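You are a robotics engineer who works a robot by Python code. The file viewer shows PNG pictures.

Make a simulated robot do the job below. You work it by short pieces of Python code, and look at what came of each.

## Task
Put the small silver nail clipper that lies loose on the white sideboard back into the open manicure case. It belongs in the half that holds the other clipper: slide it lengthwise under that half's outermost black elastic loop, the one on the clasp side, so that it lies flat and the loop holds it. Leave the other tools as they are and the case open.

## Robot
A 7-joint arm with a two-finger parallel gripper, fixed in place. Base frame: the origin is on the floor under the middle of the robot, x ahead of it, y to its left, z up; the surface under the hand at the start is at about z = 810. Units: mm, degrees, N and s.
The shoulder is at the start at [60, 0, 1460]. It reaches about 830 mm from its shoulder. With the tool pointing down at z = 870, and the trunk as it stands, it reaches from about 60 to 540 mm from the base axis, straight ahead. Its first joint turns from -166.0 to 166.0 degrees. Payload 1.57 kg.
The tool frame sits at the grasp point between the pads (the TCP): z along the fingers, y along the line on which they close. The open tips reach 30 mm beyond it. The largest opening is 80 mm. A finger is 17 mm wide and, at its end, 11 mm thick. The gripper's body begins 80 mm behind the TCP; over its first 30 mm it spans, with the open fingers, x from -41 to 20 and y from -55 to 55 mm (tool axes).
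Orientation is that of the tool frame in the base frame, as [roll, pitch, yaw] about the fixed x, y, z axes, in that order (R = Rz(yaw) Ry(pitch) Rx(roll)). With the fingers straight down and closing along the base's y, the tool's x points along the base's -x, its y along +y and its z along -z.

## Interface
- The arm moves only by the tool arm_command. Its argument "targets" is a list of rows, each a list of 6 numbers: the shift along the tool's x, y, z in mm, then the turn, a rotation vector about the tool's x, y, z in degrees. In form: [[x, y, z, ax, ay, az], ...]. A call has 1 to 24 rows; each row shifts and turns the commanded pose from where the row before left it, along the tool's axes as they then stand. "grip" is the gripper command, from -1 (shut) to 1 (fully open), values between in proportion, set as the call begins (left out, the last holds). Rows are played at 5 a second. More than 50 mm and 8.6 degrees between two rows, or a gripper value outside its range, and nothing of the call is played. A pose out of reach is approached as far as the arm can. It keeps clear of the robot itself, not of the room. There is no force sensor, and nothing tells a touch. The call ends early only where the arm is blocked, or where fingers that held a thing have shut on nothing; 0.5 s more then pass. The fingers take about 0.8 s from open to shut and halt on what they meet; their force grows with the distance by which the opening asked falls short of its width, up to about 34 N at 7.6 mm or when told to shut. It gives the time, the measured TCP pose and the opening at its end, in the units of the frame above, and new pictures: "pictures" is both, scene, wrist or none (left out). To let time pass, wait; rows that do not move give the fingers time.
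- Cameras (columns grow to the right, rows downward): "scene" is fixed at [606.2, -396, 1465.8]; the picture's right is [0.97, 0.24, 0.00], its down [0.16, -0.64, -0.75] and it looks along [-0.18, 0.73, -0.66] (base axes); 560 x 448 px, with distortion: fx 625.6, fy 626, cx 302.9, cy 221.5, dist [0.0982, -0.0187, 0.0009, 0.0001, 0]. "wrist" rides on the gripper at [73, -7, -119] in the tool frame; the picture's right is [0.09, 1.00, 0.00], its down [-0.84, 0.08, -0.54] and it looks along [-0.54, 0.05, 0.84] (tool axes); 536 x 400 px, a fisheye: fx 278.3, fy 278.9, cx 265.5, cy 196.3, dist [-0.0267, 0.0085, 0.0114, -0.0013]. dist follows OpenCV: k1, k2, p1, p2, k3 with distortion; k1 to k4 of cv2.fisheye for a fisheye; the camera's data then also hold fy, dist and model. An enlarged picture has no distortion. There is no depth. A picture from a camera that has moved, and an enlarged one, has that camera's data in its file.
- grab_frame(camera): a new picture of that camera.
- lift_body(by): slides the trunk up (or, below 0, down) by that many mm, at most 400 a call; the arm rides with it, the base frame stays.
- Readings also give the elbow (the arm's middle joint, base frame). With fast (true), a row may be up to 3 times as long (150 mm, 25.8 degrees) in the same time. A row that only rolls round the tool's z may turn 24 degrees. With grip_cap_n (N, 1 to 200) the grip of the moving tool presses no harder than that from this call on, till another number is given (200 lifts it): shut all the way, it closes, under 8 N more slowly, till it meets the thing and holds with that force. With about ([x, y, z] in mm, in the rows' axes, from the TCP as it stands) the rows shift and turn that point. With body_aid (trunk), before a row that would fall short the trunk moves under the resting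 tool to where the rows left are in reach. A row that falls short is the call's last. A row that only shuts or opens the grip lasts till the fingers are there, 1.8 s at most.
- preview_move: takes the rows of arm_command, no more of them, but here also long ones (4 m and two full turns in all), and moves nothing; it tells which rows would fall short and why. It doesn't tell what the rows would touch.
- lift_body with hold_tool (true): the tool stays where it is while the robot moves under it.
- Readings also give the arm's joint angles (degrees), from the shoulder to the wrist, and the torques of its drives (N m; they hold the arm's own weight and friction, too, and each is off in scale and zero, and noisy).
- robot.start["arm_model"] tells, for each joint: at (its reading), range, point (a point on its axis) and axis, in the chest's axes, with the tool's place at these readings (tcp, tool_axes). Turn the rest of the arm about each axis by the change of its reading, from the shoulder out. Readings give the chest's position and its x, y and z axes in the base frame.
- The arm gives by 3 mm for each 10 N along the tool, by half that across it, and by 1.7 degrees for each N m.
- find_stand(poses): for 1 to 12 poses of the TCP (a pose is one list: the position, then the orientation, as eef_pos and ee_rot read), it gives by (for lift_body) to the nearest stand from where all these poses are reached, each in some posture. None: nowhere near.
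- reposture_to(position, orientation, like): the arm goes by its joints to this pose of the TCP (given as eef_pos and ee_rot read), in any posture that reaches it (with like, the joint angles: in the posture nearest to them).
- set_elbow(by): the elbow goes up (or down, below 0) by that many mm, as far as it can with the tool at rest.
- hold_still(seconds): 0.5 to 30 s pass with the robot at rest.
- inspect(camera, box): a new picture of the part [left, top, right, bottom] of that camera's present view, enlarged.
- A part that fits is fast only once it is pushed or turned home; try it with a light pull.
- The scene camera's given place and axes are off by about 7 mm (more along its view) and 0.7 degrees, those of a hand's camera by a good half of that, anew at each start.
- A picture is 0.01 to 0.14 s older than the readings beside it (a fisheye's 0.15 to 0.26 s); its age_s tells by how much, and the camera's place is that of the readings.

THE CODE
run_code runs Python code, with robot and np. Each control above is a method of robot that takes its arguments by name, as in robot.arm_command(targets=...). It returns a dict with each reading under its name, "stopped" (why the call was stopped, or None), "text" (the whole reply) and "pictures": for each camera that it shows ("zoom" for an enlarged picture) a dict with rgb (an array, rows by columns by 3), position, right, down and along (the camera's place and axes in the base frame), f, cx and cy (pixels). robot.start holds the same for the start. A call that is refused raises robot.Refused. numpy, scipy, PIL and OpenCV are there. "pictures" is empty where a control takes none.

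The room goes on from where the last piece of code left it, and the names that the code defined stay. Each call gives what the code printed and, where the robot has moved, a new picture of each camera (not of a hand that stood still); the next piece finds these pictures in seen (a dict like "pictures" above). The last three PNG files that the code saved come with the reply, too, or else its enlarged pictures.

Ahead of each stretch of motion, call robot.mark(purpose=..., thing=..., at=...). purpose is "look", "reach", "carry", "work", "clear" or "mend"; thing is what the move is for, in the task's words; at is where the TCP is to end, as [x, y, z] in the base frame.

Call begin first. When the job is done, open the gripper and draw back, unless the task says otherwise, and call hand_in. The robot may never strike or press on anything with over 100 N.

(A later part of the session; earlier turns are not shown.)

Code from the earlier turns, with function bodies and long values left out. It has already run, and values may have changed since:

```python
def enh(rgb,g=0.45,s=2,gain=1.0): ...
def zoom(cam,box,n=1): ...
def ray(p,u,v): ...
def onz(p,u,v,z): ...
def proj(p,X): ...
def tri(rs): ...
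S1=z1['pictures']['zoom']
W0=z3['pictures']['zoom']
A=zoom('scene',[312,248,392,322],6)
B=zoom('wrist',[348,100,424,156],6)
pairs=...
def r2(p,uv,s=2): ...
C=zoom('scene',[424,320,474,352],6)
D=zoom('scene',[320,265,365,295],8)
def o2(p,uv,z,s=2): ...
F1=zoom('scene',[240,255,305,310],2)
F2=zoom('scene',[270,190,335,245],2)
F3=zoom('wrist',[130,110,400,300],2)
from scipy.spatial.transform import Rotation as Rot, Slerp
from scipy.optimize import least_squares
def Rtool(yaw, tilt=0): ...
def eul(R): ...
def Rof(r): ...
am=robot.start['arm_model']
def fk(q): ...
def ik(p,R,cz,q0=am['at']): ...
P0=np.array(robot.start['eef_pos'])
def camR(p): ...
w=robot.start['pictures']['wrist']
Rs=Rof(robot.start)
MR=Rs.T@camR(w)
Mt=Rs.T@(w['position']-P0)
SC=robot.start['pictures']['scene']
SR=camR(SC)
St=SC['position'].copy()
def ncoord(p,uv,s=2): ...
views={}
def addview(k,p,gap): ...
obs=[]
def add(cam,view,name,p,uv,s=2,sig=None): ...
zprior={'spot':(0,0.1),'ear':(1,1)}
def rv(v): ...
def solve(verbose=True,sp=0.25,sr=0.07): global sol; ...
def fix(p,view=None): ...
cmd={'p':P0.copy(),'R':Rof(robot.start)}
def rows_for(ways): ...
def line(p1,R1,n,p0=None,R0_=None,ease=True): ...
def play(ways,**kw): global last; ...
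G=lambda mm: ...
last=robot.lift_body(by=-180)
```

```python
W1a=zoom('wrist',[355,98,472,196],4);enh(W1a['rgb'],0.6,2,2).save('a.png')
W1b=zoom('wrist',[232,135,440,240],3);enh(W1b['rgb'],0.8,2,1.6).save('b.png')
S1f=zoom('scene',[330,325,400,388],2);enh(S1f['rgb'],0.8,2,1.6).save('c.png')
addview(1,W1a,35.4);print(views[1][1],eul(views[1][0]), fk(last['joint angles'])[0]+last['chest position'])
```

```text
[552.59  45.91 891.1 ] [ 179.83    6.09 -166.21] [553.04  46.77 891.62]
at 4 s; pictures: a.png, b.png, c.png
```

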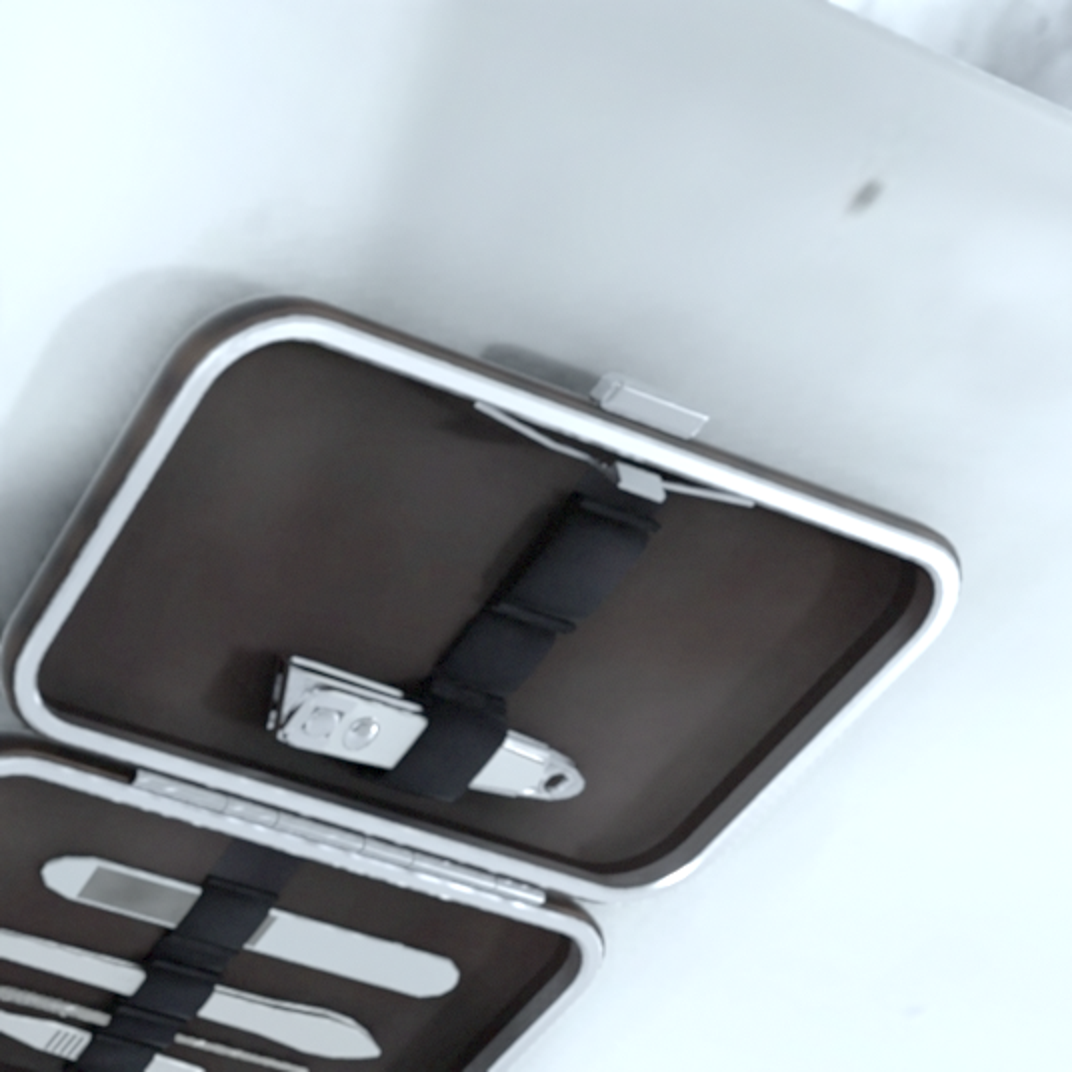

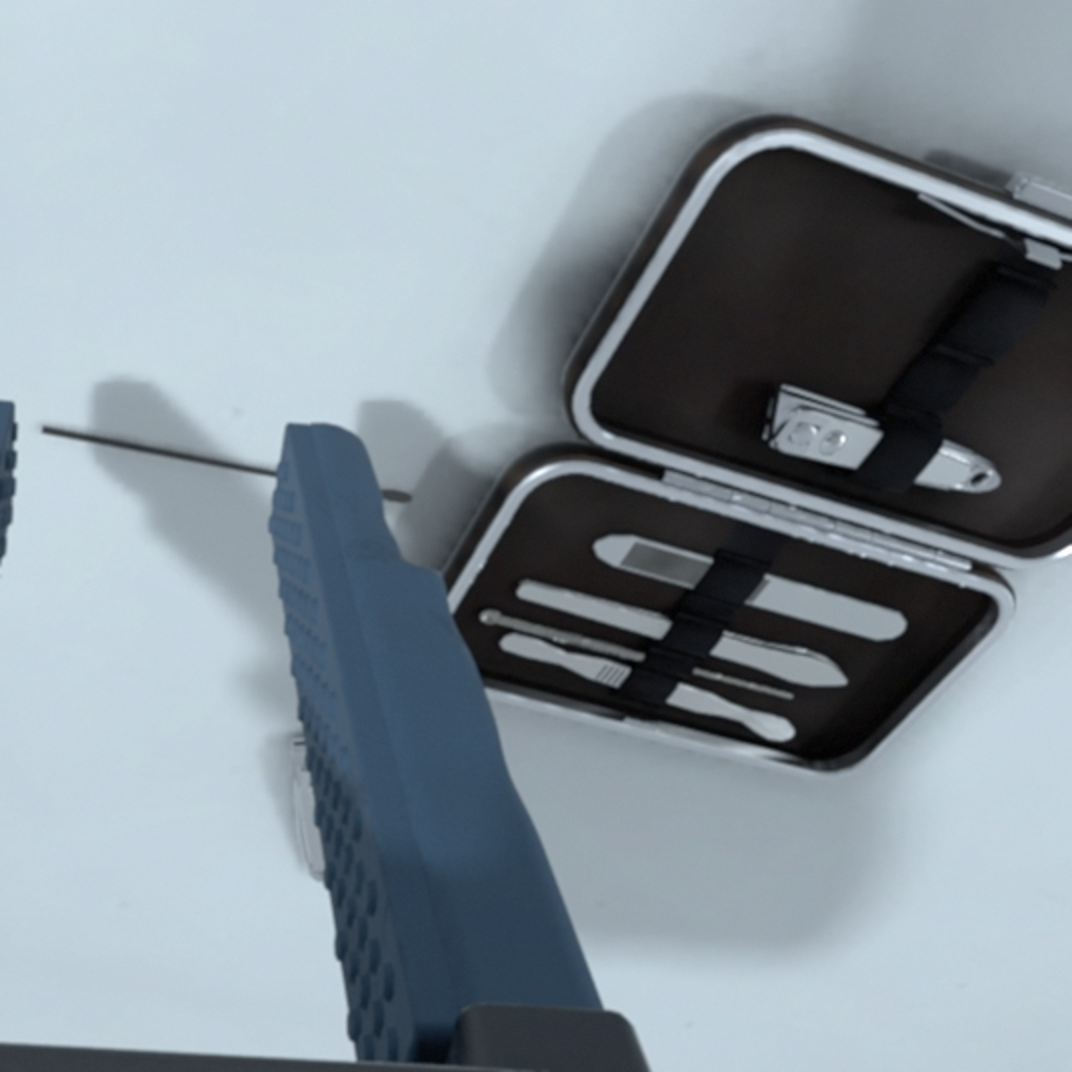

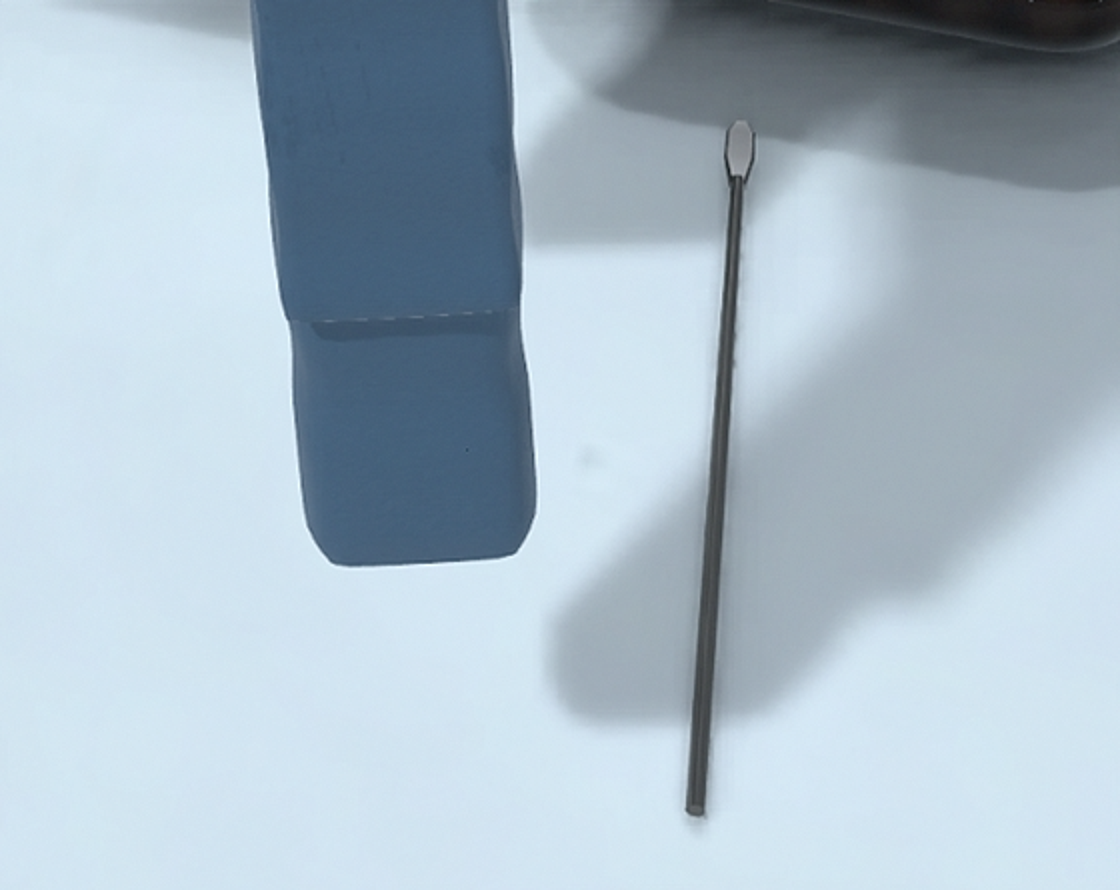

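```python
print(seen['wrist']['position'],W1a['position'],W1b['position'], np.round(seen['wrist']['along']-W1a['along'],5)*1000)
g=robot.grab_frame(camera='wrist');print(g['text'],g.keys())
for n,uv in {'hole':(558,781),'pin':(322,723),'dimple':(361,733),'sp1':(753,504),'sp2':(476,404),'h1':(545,897),'h2':(137,779),'f1':(459,977),'f2':(42,871),'k':(381,1053),'spot':(866,194)}.items(): add('w',1,n,W1a,uv)
for n,uv in {'k2':(517,588),'ear':(412,498),'ear2':(42,429)}.items(): add('w',1,n,W1b,uv)
add('s',1,'ear',S1f,(740,121));add('s',1,'ear2',S1f,(695,810));add('w',0,'ear2',F3,(632,361))
add('w',1,'F++',W1b,(287,424),sig=0.002);add('w',1,'F+-',W1b,(14,402),sig=0.002)
zprior['ear2']=(0.8,0.2)
solve(sp=0.4,sr=0.1)
for k,uv,h in [('tail',(1003,372),2),('hole',(925,378),2),('pin',(287,422),8),('hb',(183,592),0),('ht',(172,548),5),('ht2',(118,402),5)]: print(k,o2(fix(C),uv,sol['zt']+h))
# outer tip edge of near finger in tool frame
for v,p,uvs in [(0,F1,[(400,772),(650,818)]),(1,S1f,[(333,565),(517,555)])]:
    R,t,g=sol['V'][v]
    for uv in uvs:
        o,d=r2(fix(p),uv);o=R.T@(o-t);d=R.T@d;X=o+d*(30-o[2])/d[2];print(v,X,X[1]+g/2)
```

```text
[ 471.6   18.9 1001.4] [ 471.6   18.9 1001.4] [ 471.6   18.9 1001.4] [0. 0. 0.]
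taken dict_keys(['stopped', 'text', 'taken', 'pictures'])
cost 15.67163651447547 
par [-19.19  -2.36  -3.41  -0.37   6.01 -12.24   6.23  -2.05   3.49   4.56
   0.67  -4.84   0.02  -0.3    0.05   0.65] 
sd  [3.58 3.92 3.89 2.58 2.55 2.89 3.57 3.31 3.35 0.83 0.59 1.4  1.54 0.12
 0.5  0.3 ]
view 0 [ 0.01  0.16 -0.56 -0.09 -0.13  0.  ]
view 1 [0.05 0.25 0.69 0.09 0.11 0.02]
dimple [537.45 167.95 819.74] [0.95 1.01 1.67]
ear [577.69 107.29 810.51] [0.97 0.75 1.59]
ear2 [585.5   36.09 810.84] [0.98 0.6  1.53]
f1 [572.3  216.33 812.52] [1.16 1.28 1.86]
f2 [574.02 143.78 814.11] [1.01 0.9  1.67]
h1 [551.77 209.7  820.16] [1.07 1.22 1.78]
h2 [552.94 143.45 820.44] [0.94 0.88 1.61]
hole [537.03 202.28 814.86] [1.04 1.2  1.8 ]
k [587.23 212.04 815.67] [1.18 1.24 1.82]
k2 [588.39 135.16 813.86] [1.04 0.87 1.65]
pin [537.76 161.92 819.96] [0.94 0.97 1.65]
sp1 [495.68 192.88 818.31] [0.95 1.21 1.77]
sp2 [496.34 153.13 817.98] [0.88 1.01 1.67]
spot [463.73 183.69 810.02] [0.95 1.12 1.54]
[]
tail [688.32 136.29 812.02]
hole [684.11 134.79 812.02]
pin [649.4  118.13 818.02]
hb [645.47 111.4  810.02]
ht [644.28 110.33 815.02]
ht2 [640.37 119.6  815.02]
0 [  6.97 -50.07  30.  ] -9.972236505973875
0 [ -6.58 -49.88  30.  ] -9.777638507705
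1 [  6.66 -27.82  30.  ] -10.120577800231889
1 [ -7.74 -27.81  30.  ] -10.114173663978125
at 4 s; pictures: none, as the robot has not moved
```

```python
ways=line([645,115.5,886],Rtool(25,-8),6)
print(robot.preview_move(targets=rows_for(ways))['text'])
play(ways,grip=G(28))
W2a=zoom('wrist',[215,135,325,245],4);enh(W2a['rgb'],1,2,1.7).save('a.png')
addview(2,W2a,last['finger_gap']);print(views[2][1],eul(views[2][0]))
```

```text
every row is in reach
time: 5.8
eef_pos: [644.7, 117.0, 884.1]
ee_rot: [-180.0, 7.7, -155.1]
finger_gap: 27.6
joint angles: [-4.9, 57.6, -20.1, 32.2, 18.0, -80.8, -9.5]
joint torques: [-0.34, 11.14, 0.71, 3.38, 0.11, 0.05, 0.16]
elbow: [327.4, 33.5, 1142.7]
joints allow a turn about the tool's z of: [190.0, -170.0]
trunk travel left (down, up): [-655.0, 335.0]
chest position: [-0.7, 0.2, 1281.0]
chest axes: [[1.0, 0.0, 0.0], [0.0, 1.0, 0.0], [0.0, 0.0, 1.0]]
cmd [645.  115.5 886. ] [-180.    8. -155.] stopped None
[644.73 116.66 884.86] [-179.87    7.74 -155.03]
at 6 s; pictures: scene, wrist, a.png
```

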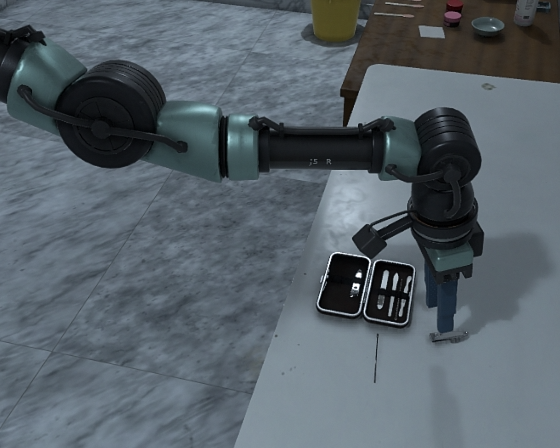

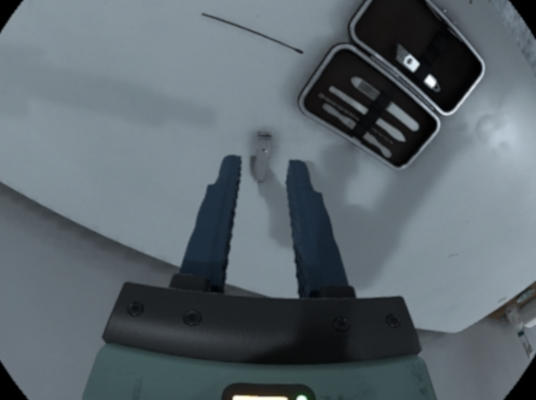

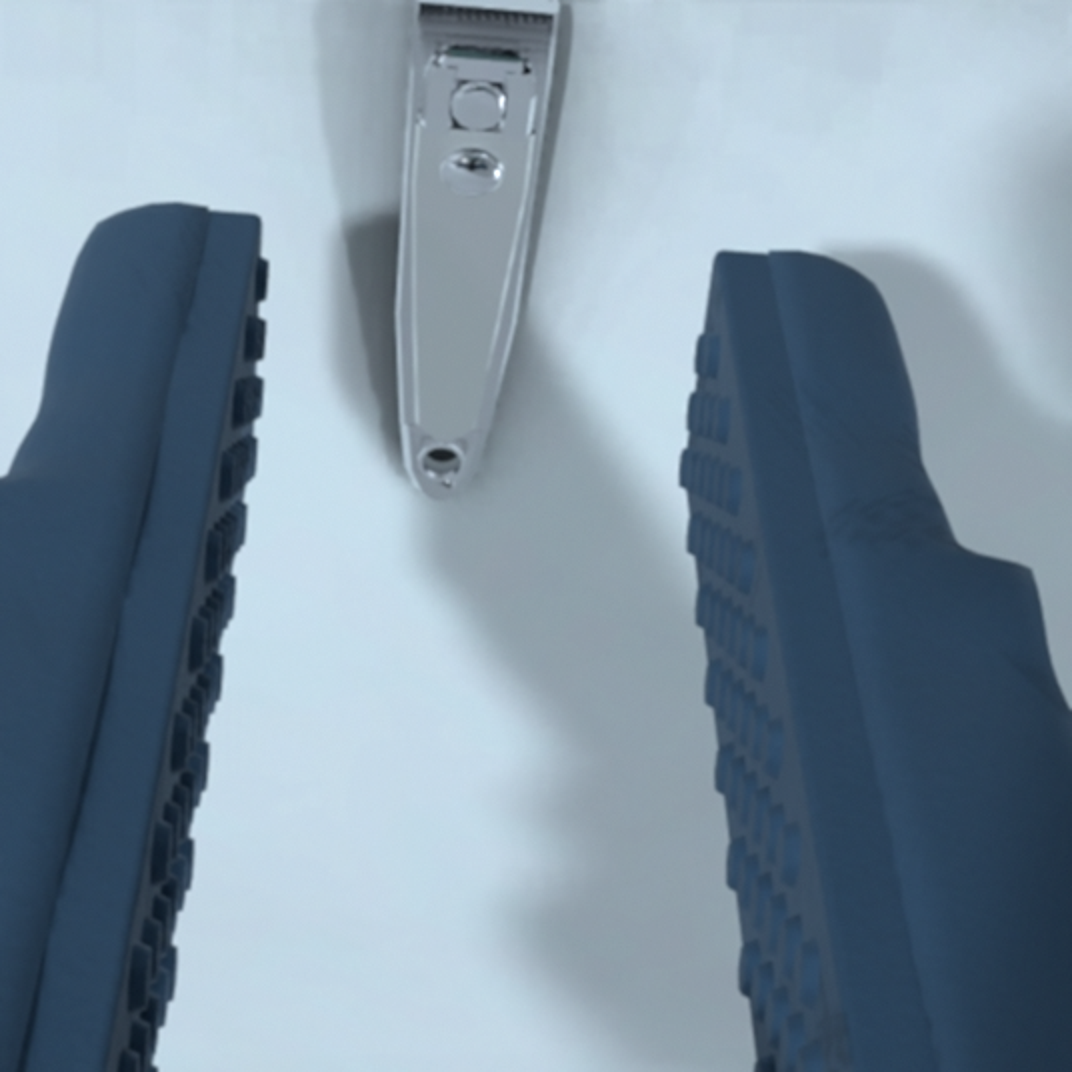

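```python
W2b=zoom('wrist',[345,5,480,135],4);enh(W2b['rgb'],0.6,2,1.5).save('a.png')
W2c=zoom('wrist',[190,5,340,190],3);enh(W2c['rgb'],0.9,2,1.6).save('b.png')
S2f=zoom('scene',[405,285,485,349],3);enh(S2f['rgb'],0.8,2,1.6).save('c.png')
```

```text
at 6 s; pictures: a.png, b.png, c.png
```

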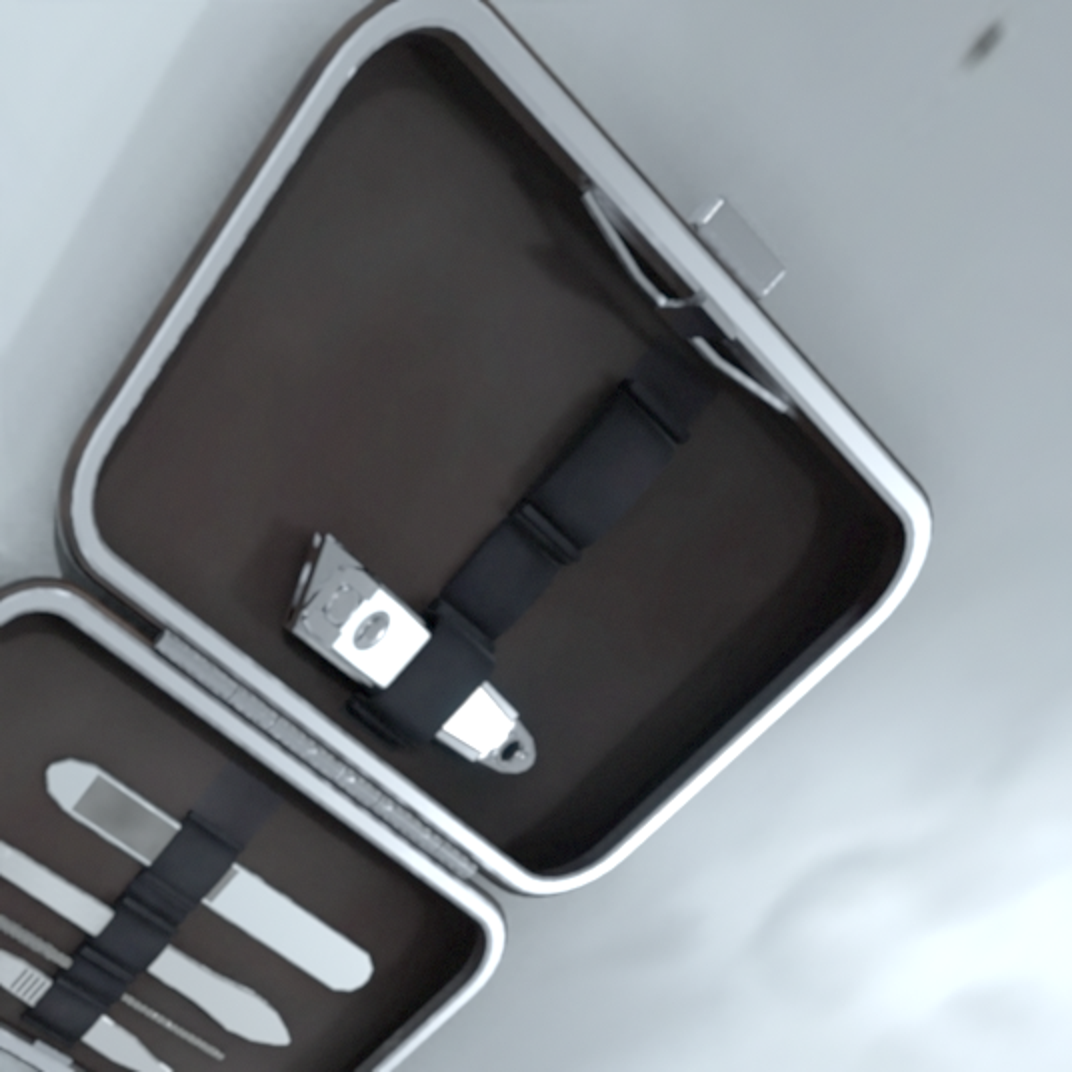

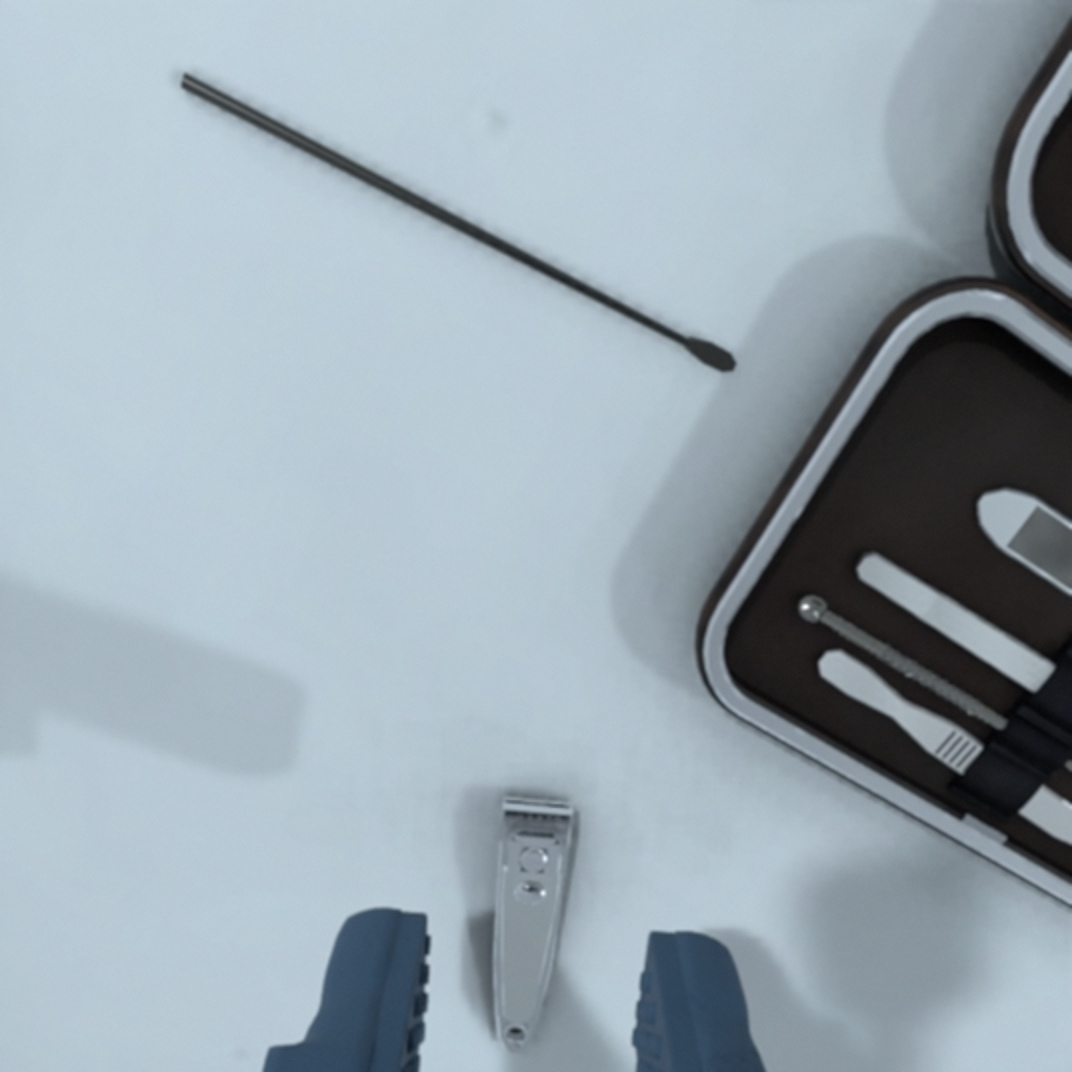

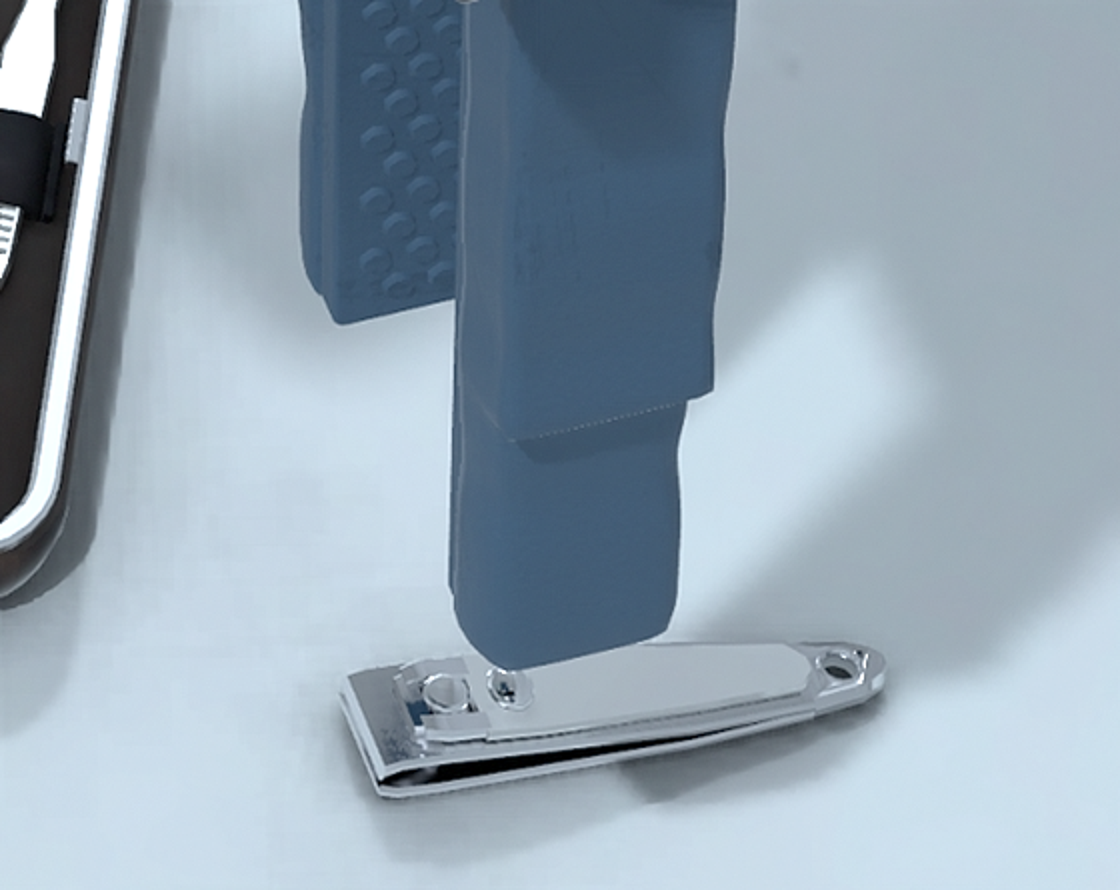

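```python
for n,uv in {'hole':(511,751),'pin':(340,604),'dimple':(372,630),'sp1':(790,410),'sp2':(588,192),'h1':(473,869),'h2':(162,641),'f1':(368,981),'f2':(50,768),'k':(289,1042),'spot':(985,44),
  'r1n':(621,383),'r1f':(685,441),'r2n':(527,503),'r2f':(581,555)}.items(): add('w',2,n,W2b,uv)
for n,uv in {'k2':(861,561),'ear':(735,367),'ear2':(183,80),'ball':(811,608),'spot2':(497,120)}.items(): add('w',2,n,W2c,uv)
add('s',0,'ball',A,(1082,849));add('w',1,'ball',W1b,(489,617));add('s',1,'spot2',S1f,(588,458));add('w',1,'spot2',W1b,(237,412));zprior['spot2']=(0,0.05)
for n,uv in {'r1n':(277,466),'r1f':(317,312),'r2n':(542,511),'r2f':(580,357)}.items(): add('s',0,n,D,uv)
for n,uv in {'r1n':(581,499),'r1f':(659,525),'r2n':(500,603),'r2f':(575,625)}.items(): add('w',1,n,W1a,uv)
for n,uv in {'chole':(441,460),'cpin':(478,106),'cdim':(472,172),'ctail':(438,498)}.items(): add('w',2,n,W2a,uv)
for n,uv in {'chole':(925,380),'cpin':(287,424),'cdim':(392,414),'ctail':(1001,366)}.items(): add('s',0,n,C,uv)
add('w',2,'F++',W2a,(717,251),sig=0.001);add('w',2,'F+-',W2a,(262,215),sig=0.001);add('s',2,'F++',S2f,(338,326))
solve(sp=0.4,sr=0.1)
for k,uv,h in [('hb',(183,592),0),('ht',(172,548),4),('ht2',(118,402),4)]: print(k,o2(fix(C),uv,sol['zt']+h))
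for k,uv,h in [('hL',(503,797),.5),('hR',(573,802),.5)]: print(k,o2(fix(W2c,2),uv,sol['zt']+h))
for k,uv,h in [('L',(419,10),4),('R',(557,20),4),('L',(396,315),3),('R',(517,322),3),('L',(404,455),2),('R',(476,462),2)]: print(k,o2(fix(W2a,2),uv,sol['zt']+h))
```

```text
cost 48.685434442723405 
par [-14.26  -2.7   -3.76   1.03   1.94 -11.9    5.29  -2.28   5.54   5.94
   0.56  -7.19   0.94  -0.26   0.05   1.02] 
sd  [2.38 2.71 2.7  1.83 1.96 1.85 2.77 2.39 2.61 0.55 0.43 0.84 0.88 0.11
 0.5  0.14]
view 0 [-0.   -0.81 -0.05 -0.06 -0.23  0.12]
view 1 [ 0.58 -0.51  1.18  0.96  0.43 -0.16]
view 2 [-0.91  1.78 -0.25 -0.79 -0.17  0.06]
ball [596.96 133.58 815.75] [0.63 0.5  0.95]
cdim [655.65 121.41 818.04] [0.73 0.53 0.98]
chole [684.67 134.59 813.79] [0.82 0.6  1.01]
cpin [650.   118.76 818.63] [0.71 0.51 0.97]
ctail [688.65 136.52 813.71] [0.83 0.61 1.01]
dimple [537.71 168.8  820.74] [0.61 0.63 0.98]
ear [578.11 107.77 811.41] [0.6  0.45 0.91]
ear2 [585.84  36.07 811.74] [0.61 0.42 0.88]
f1 [572.86 217.36 813.82] [0.72 0.87 1.13]
f2 [574.25 144.43 815.31] [0.62 0.55 1.  ]
h1 [551.89 209.89 821.95] [0.68 0.79 1.05]
h2 [553.25 144.21 821.37] [0.59 0.54 0.96]
hole [537.31 203.19 816.06] [0.66 0.77 1.05]
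k [587.56 212.48 817.34] [0.72 0.79 1.07]
k2 [588.68 135.74 815.03] [0.63 0.52 0.97]
pin [537.89 162.23 821.39] [0.6  0.61 0.97]
r1f [502.36 188.87 815.26] [0.65 0.77 1.06]
r1n [502.79 176.25 815.76] [0.63 0.76 1.07]
r2f [516.97 188.62 815.85] [0.64 0.76 1.06]
r2n [517.23 176.27 816.78] [0.63 0.7  1.03]
sp1 [495.64 193.92 819.64] [0.65 0.76 1.03]
sp2 [496.21 153.62 819.5 ] [0.6  0.62 0.98]
spot [463.62 184.87 810.93] [0.67 0.76 0.88]
spot2 [571.21  69.09 810.94] [0.59 0.41 0.88]
[('w', 2, 'r1n', 3.6), ('w', 1, 'r1n', 2.1), ('s', 2, 'F++', 2.7)]
hb [645.97 111.83 810.94]
ht [644.84 111.54 814.94]
ht2 [640.91 120.88 814.94]
hL [646.14 110.9  811.44]
hR [641.3  120.99 811.44]
L [646.89 111.71 814.94]
R [642.29 121.34 814.94]
L [673.14 123.86 813.94]
R [668.61 133.04 813.94]
L [686.44 131.81 812.94]
R [683.9  137.7  812.94]
at 6 s; pictures: none, as the robot has not moved
```

```python
last=robot.lift_body(by=-32);print(last['text']);cmd['p'][2]-=32
W3a=zoom('wrist',[215,125,315,225],4);enh(W3a['rgb'],1,2,1.7).save('a.png')
addview(3,W3a,last['finger_gap']);print(views[3][1],eul(views[3][0]))
W3b=zoom('wrist',[190,0,400,150],3);enh(W3b['rgb'],0.9,2,1.6).save('b.png')
S3f=zoom('scene',[418,308,478,356],3);enh(S3f['rgb'],0.8,2,1.6).save('c.png')
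```

```text
time: 6.8
eef_pos: [643.8, 116.6, 850.7]
ee_rot: [-179.8, 7.8, -155.1]
finger_gap: 27.6
joint angles: [-4.6, 57.1, -20.3, 33.6, 18.1, -81.4, -9.3]
joint torques: [-0.71, 11.17, 0.66, 2.87, 0.03, 0.12, 0.15]
elbow: [325.2, 31.2, 1108.5]
trunk travel left (down, up): [-623.0, 367.0]
chest position: [0.2, 0.8, 1247.4]
chest axes: [[1.0, 0.0, 0.0001], [0.0, 1.0, 0.0], [-0.0001, 0.0, 1.0]]
[643.54 116.42 853.4 ] [-179.82    7.84 -155.05]
at 7 s; pictures: scene, wrist, a.png, b.png, c.png
```

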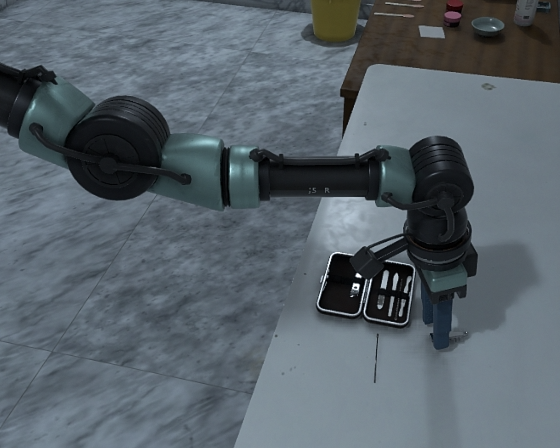

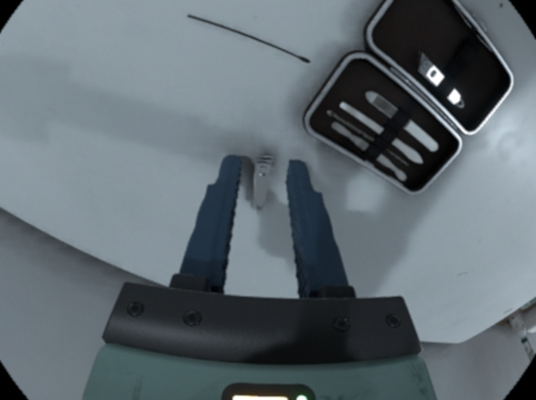

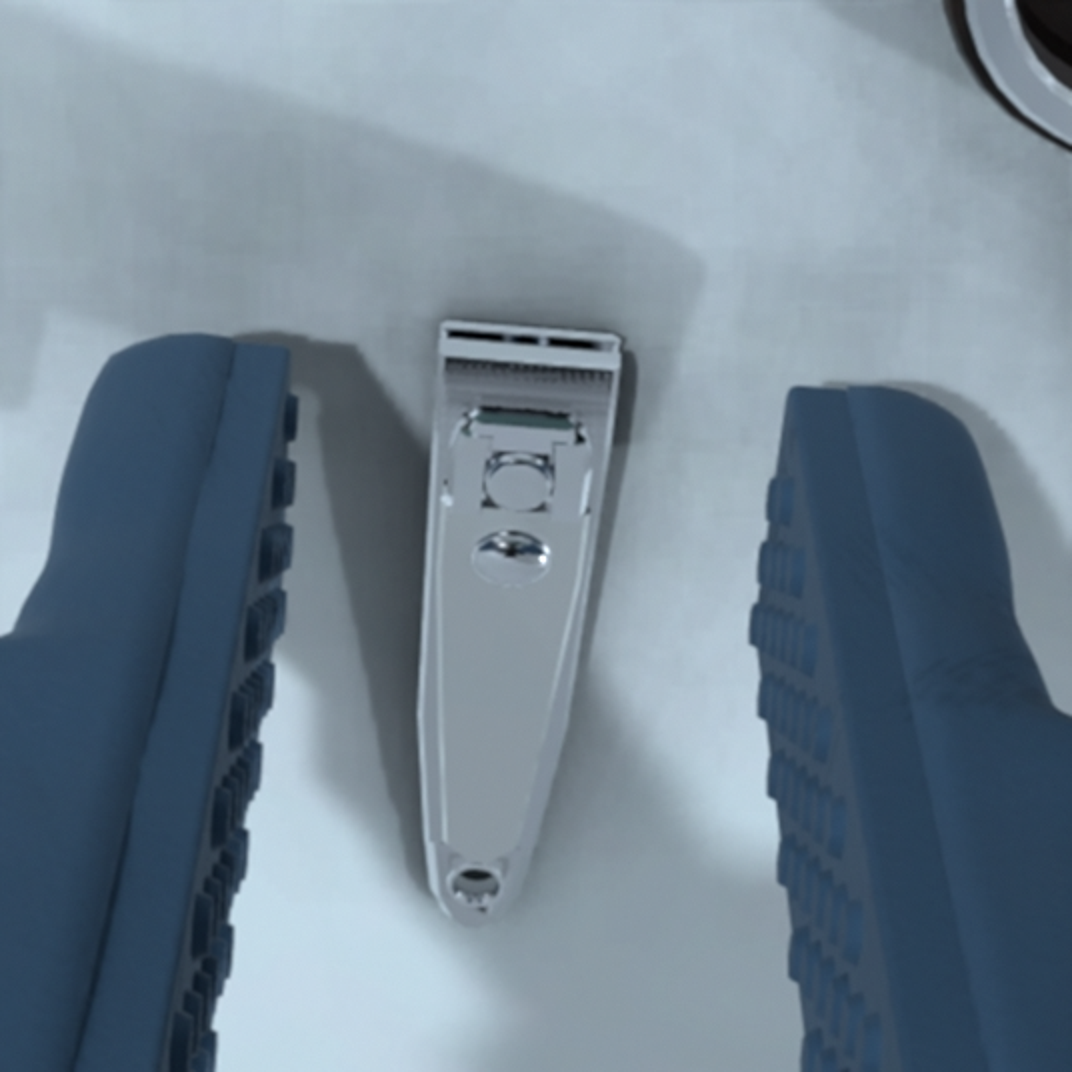

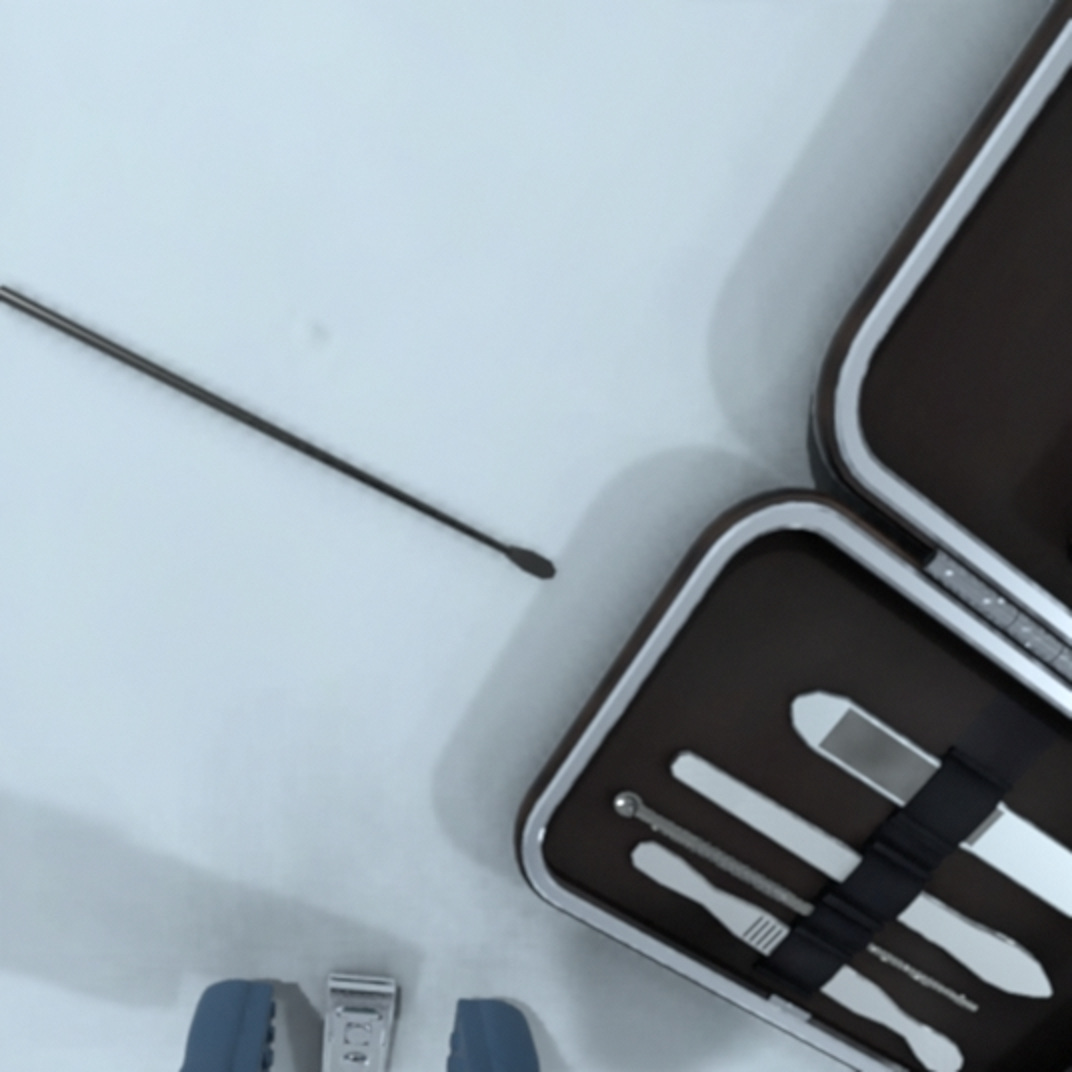

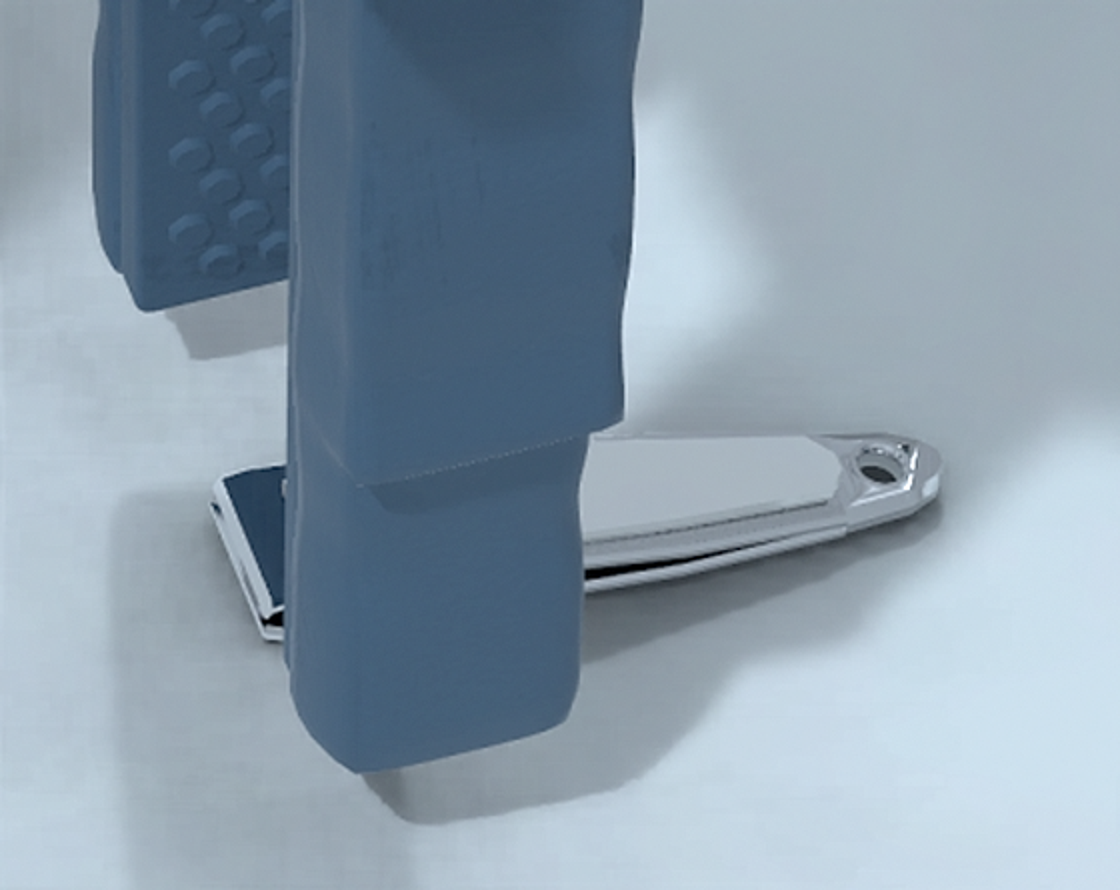

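```python
def blend(k,*ps):
    R,t,g=views[k];views[k]=(R,np.mean([t,*[np.array(p,float) for p in ps]],0),g)
blend(1,[554.2,46.8,891.2],[552.4,46.9,891.0]);blend(2,[644.7,117,884.1],[643.8,116.6,882.7],[643.54,116.42,885.4]);blend(3,[643.8,116.6,850.7],[644.7,117,852.1],[644.73,116.66,852.86])
for n,uv in {'chole':(475,884),'cpin':(519,483),'cdim':(511,558),'ctail':(471,926)}.items(): add('w',3,n,W3a,uv)
for n,uv in {'k2':(675,760),'ear':(555,573),'ball':(627,804),'spot2':(319,332),'f2':(795,700),'k':(1051,992),'h2':(932,561)}.items(): add('w',3,n,W3b,uv)
add('w',3,'F++',W3a,(789,387),sig=0.001);add('w',3,'F+-',W3a,(291,348),sig=0.001);add('s',3,'F++',S3f,(140,314))
add('s',3,'sh3',S3f,(192,359));add('w',3,'sh3',W3a,(357,346));zprior['sh3']=(0,.05)
add('s',2,'sh2',S2f,(647,804));add('w',2,'sh2',W2a,(342,224),sig=0.003);zprior['sh2']=(0,.05)
obs[:]=[o for o in obs if not(o[2]=='r1n' and o[1]==2)]
import inspect as _i
for k in views: views[k]=(views[k][0],views[k][1],views[k][2]+2.0)  # nubs stand 1 mm proud of each pad
solve(sp=0.6,sr=0.1)
for v in (2,3):
    R,t,g=sol['V'][v];print(v,t,eul(R),[t+R@np.array([sx*sol['fw'],sy*(g/2+sol['fg']),sol['fz']]) for sx in(1,-1) for sy in (1,-1)])
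print('shadow near outer',o2(fix(S3f),(415,824),sol['zt']), t+R@np.array([7,-23.8,30]))
for n in ('cpin','cdim','chole','ctail'): print(n,R.T@(sol['X'][n]-t))
for k,uv,h in [('hL',(441,321),.5),('hR',(622,335),.5)]: X=o2(fix(W3a,3),uv,sol['zt']+h);print(k,X,R.T@(X-t))
```

```text
cost 316.87018391484924 
par [-15.19  -4.41  -0.25   2.36   3.36 -11.8    9.81  -1.89   5.91   4.96
   0.55  -6.94   1.18  -0.27   0.01  -0.06] 
sd  [2.42 2.66 2.79 1.95 2.02 2.01 2.97 2.45 2.51 0.54 0.43 0.78 0.79 0.11
 0.5  0.11]
view 0 [ 0.69 -1.37 -0.07  0.47 -0.    0.41]
view 1 [ 0.86  0.62  0.29  0.53  0.07 -0.13]
view 2 [-0.73  0.98 -0.27 -0.71 -0.22  0.33]
view 3 [-1.43  0.3   1.15 -0.34  0.14 -0.61]
ball [596.69 133.64 815.26] [0.49 0.47 0.88]
cdim [655.34 121.43 817.23] [0.56 0.48 0.87]
chole [684.37 134.62 812.88] [0.63 0.54 0.9 ]
cpin [649.71 118.83 817.86] [0.55 0.47 0.87]
ctail [688.34 136.52 812.7 ] [0.64 0.55 0.91]
dimple [537.54 168.64 820.6 ] [0.51 0.6  0.91]
ear [577.8  107.73 811.19] [0.47 0.42 0.82]
ear2 [585.46  36.18 811.83] [0.5  0.42 0.79]
f1 [572.63 217.28 813.26] [0.59 0.83 1.06]
f2 [573.9  144.32 815.11] [0.48 0.52 0.93]
h1 [551.71 209.75 821.56] [0.57 0.77 0.98]
h2 [553.04 144.07 821.21] [0.48 0.51 0.88]
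hole [537.13 203.02 815.79] [0.56 0.74 0.98]
k [587.26 212.39 816.62] [0.57 0.77 1.  ]
k2 [588.39 135.75 814.64] [0.48 0.49 0.9 ]
pin [537.72 162.08 821.28] [0.51 0.59 0.9 ]
r1f [502.26 188.64 815.27] [0.58 0.74 0.99]
r1n [502.5  176.66 815.67] [0.57 1.04 1.29]
r2f [516.83 188.4  815.79] [0.56 0.73 0.99]
r2n [517.1  176.06 816.76] [0.54 0.67 0.96]
sh2 [668.73 116.17 811.18] [0.61 0.64 0.79]
sh3 [649.43 107.43 811.2 ] [0.64 0.53 0.79]
sp1 [495.55 193.74 819.6 ] [0.58 0.73 0.95]
sp2 [496.13 153.48 819.57] [0.54 0.59 0.9 ]
spot [463.59 184.62 811.16] [0.63 0.73 0.79]
spot2 [570.86  69.13 811.18] [0.48 0.4  0.79]
[('s', 2, 'F++', 3.5), ('s', 3, 'sh3', 95.9), ('w', 3, 'sh3', 3.0)]
2 [643.48 116.45 884.6 ] [-179.91    7.69 -155.02] [array([633.53, 128.02, 853.73]), array([645.98, 101.29, 853.78]), array([648.31, 134.91, 855.93]), array([660.75, 108.18, 855.98])]
3 [643.85 116.81 851.66] [-179.91    7.82 -155.11] [array([633.98, 128.43, 820.78]), array([646.39, 101.68, 820.83]), array([648.77, 135.29, 823.02]), array([661.17, 108.54, 823.07])]
shadow near outer [656.56  98.37 811.18] [651.3   93.97 821.02]
cpin [-1.51 -0.58 34.32]
cdim [-7.57 -0.58 35.79]
chole [-38.56  -0.82  44.44]
ctail [-42.9   -0.77  45.22]
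hL [645.37 110.77 811.68] [ 6.59 -6.05 39.45]
hR [640.64 120.94 811.68] [ 6.61  5.17 39.43]
at 7 s; pictures: none, as the robot has not moved
```

```python
obs[:]=[o for o in obs if o[2]!='sh3']
solve(sp=0.6,sr=0.1)
def corner(v,sx,sy):
    R,t,g=sol['V'][v];return t+R@np.array([sx*sol['fw'],sy*(g/2+sol['fg']),sol['fz']])
zt=sol['zt']
for v,c,sh in [(2,corner(2,1,-1),o2(fix(S2f),(647,804),zt)),(3,corner(3,1,1),o2(fix(S3f),(192,359),zt)),(3,corner(3,1,-1),o2(fix(W3a,3),(320,397),zt)),(2,corner(2,1,-1),o2(fix(W2a,2),(342,224),zt))]:
    print(v,c,sh-c,(sh-c)[:2]/(c[2]-zt))
R,t,g=sol['V'][3];print(t,eul(R))
for n in ('cpin','cdim','chole','ctail'): print(n,R.T@(sol['X'][n]-t))
for k,uv,h in [('hL',(441,321),.5),('hR',(622,335),.5)]: X=o2(fix(W3a,3),uv,sol['zt']+h);print(k,X,R.T@(X-t))
```

```text
cost 38.178230039150876 
par [-15.17  -2.65  -4.01   0.81   2.99 -12.31   5.67  -1.44   5.37   5.59
   0.43  -6.61   0.6   -0.28   0.04  -0.06] 
sd  [2.4  2.58 2.74 1.88 2.   1.93 2.81 2.43 2.48 0.51 0.43 0.77 0.78 0.11
 0.5  0.11]
view 0 [ 0.13 -0.72 -0.36  0.07 -0.23  0.05]
view 1 [ 0.8   0.33  0.55  0.57  0.06 -0.31]
view 2 [-0.5   0.61 -0.4  -0.57 -0.11  0.57]
view 3 [-0.78  0.11  1.09 -0.07  0.27 -0.23]
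ball [597.01 133.81 815.27] [0.47 0.47 0.87]
cdim [655.61 121.57 817.67] [0.55 0.48 0.86]
chole [684.62 134.78 813.47] [0.61 0.54 0.89]
cpin [649.98 118.96 818.27] [0.53 0.47 0.86]
ctail [688.59 136.68 813.3 ] [0.62 0.55 0.89]
dimple [537.76 168.81 820.37] [0.5  0.6  0.91]
ear [578.14 107.88 811.07] [0.45 0.42 0.82]
ear2 [585.91  36.33 811.39] [0.49 0.41 0.78]
f1 [572.86 217.47 813.29] [0.58 0.83 1.06]
f2 [574.21 144.51 815.  ] [0.47 0.52 0.92]
h1 [551.9  209.93 821.48] [0.55 0.76 0.98]
h2 [553.3  144.23 821.02] [0.47 0.51 0.87]
hole [537.35 203.21 815.62] [0.55 0.74 0.98]
k [587.49 212.58 816.74] [0.56 0.76 0.99]
k2 [588.71 135.93 814.59] [0.47 0.48 0.89]
pin [537.95 162.25 821.04] [0.49 0.58 0.9 ]
r1f [502.47 188.82 814.9 ] [0.56 0.74 0.98]
r1n [502.72 176.83 815.29] [0.56 1.03 1.28]
r2f [517.05 188.59 815.48] [0.55 0.72 0.98]
r2n [517.32 176.24 816.43] [0.53 0.67 0.95]
sh2 [669.15 117.04 810.61] [0.59 0.64 0.78]
sp1 [495.74 193.89 819.24] [0.57 0.72 0.95]
sp2 [496.35 153.62 819.14] [0.53 0.59 0.89]
spot [463.78 184.8  810.59] [0.62 0.72 0.79]
spot2 [571.28  69.28 810.61] [0.46 0.4  0.78]
[('s', 2, 'F++', 3.4)]
2 [646.14 101.41 853.99] [ 23.02  15.71 -43.39] [0.53 0.36]
3 [634.27 128.54 821.13] [  4.25   5.99 -10.52] [0.4  0.57]
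3 [646.67 101.8  821.19] [  8.61   5.48 -10.59] [0.81 0.52]
2 [646.14 101.41 853.99] [ 23.    15.25 -43.39] [0.53 0.35]
[644.12 116.94 852.04] [-179.87    7.83 -155.11]
cpin [-1.51 -0.55 34.3 ]
cdim [-7.57 -0.55 35.74]
chole [-38.58  -0.76  44.24]
ctail [-42.91  -0.71  45.  ]
hL [646.23 111.14 811.1 ] [ 6.1  -6.05 40.5 ]
hR [641.46 121.38 811.1 ] [ 6.12  5.24 40.47]
at 7 s; pictures: none, as the robot has not moved
```

```python
tgt=cmd['p']+[0,0,-9.7]-0.5*cmd['R'][:,1]
play(line(tgt,cmd['R'],3),grip=G(22))
W4a=zoom('wrist',[215,135,315,235],4);enh(W4a['rgb'],1,2,1.7).save('a.png')
addview(4,W4a,last['finger_gap']+2);print(views[4][1],eul(views[4][0]))
S4f=zoom('scene',[418,312,478,360],3);enh(S4f['rgb'],0.8,2,1.6).save('c.png')
```

```text
time: 7.6
eef_pos: [644.0, 114.9, 841.3]
ee_rot: [-179.8, 7.9, -155.1]
finger_gap: 21.3
joint angles: [-5.0, 57.7, -20.2, 30.4, 18.3, -78.9, -9.9]
joint torques: [-0.44, 11.11, 0.6, 3.26, 0.02, 0.04, 0.15]
elbow: [325.5, 35.3, 1111.2]
joints allow a turn about the tool's z of: [190.0, -170.0]
trunk travel left (down, up): [-623.0, 367.0]
chest position: [0.3, 0.8, 1247.5]
chest axes: [[1.0, 0.0, 0.0], [0.0, 1.0, 0.0], [0.0, 0.0, 1.0]]
cmd [645.21 115.05 844.3 ] [-180.    8. -155.] stopped None
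[645.13 115.5  842.92] [-179.86    7.97 -154.9 ]
at 8 s; pictures: scene, wrist, a.png, c.png
```

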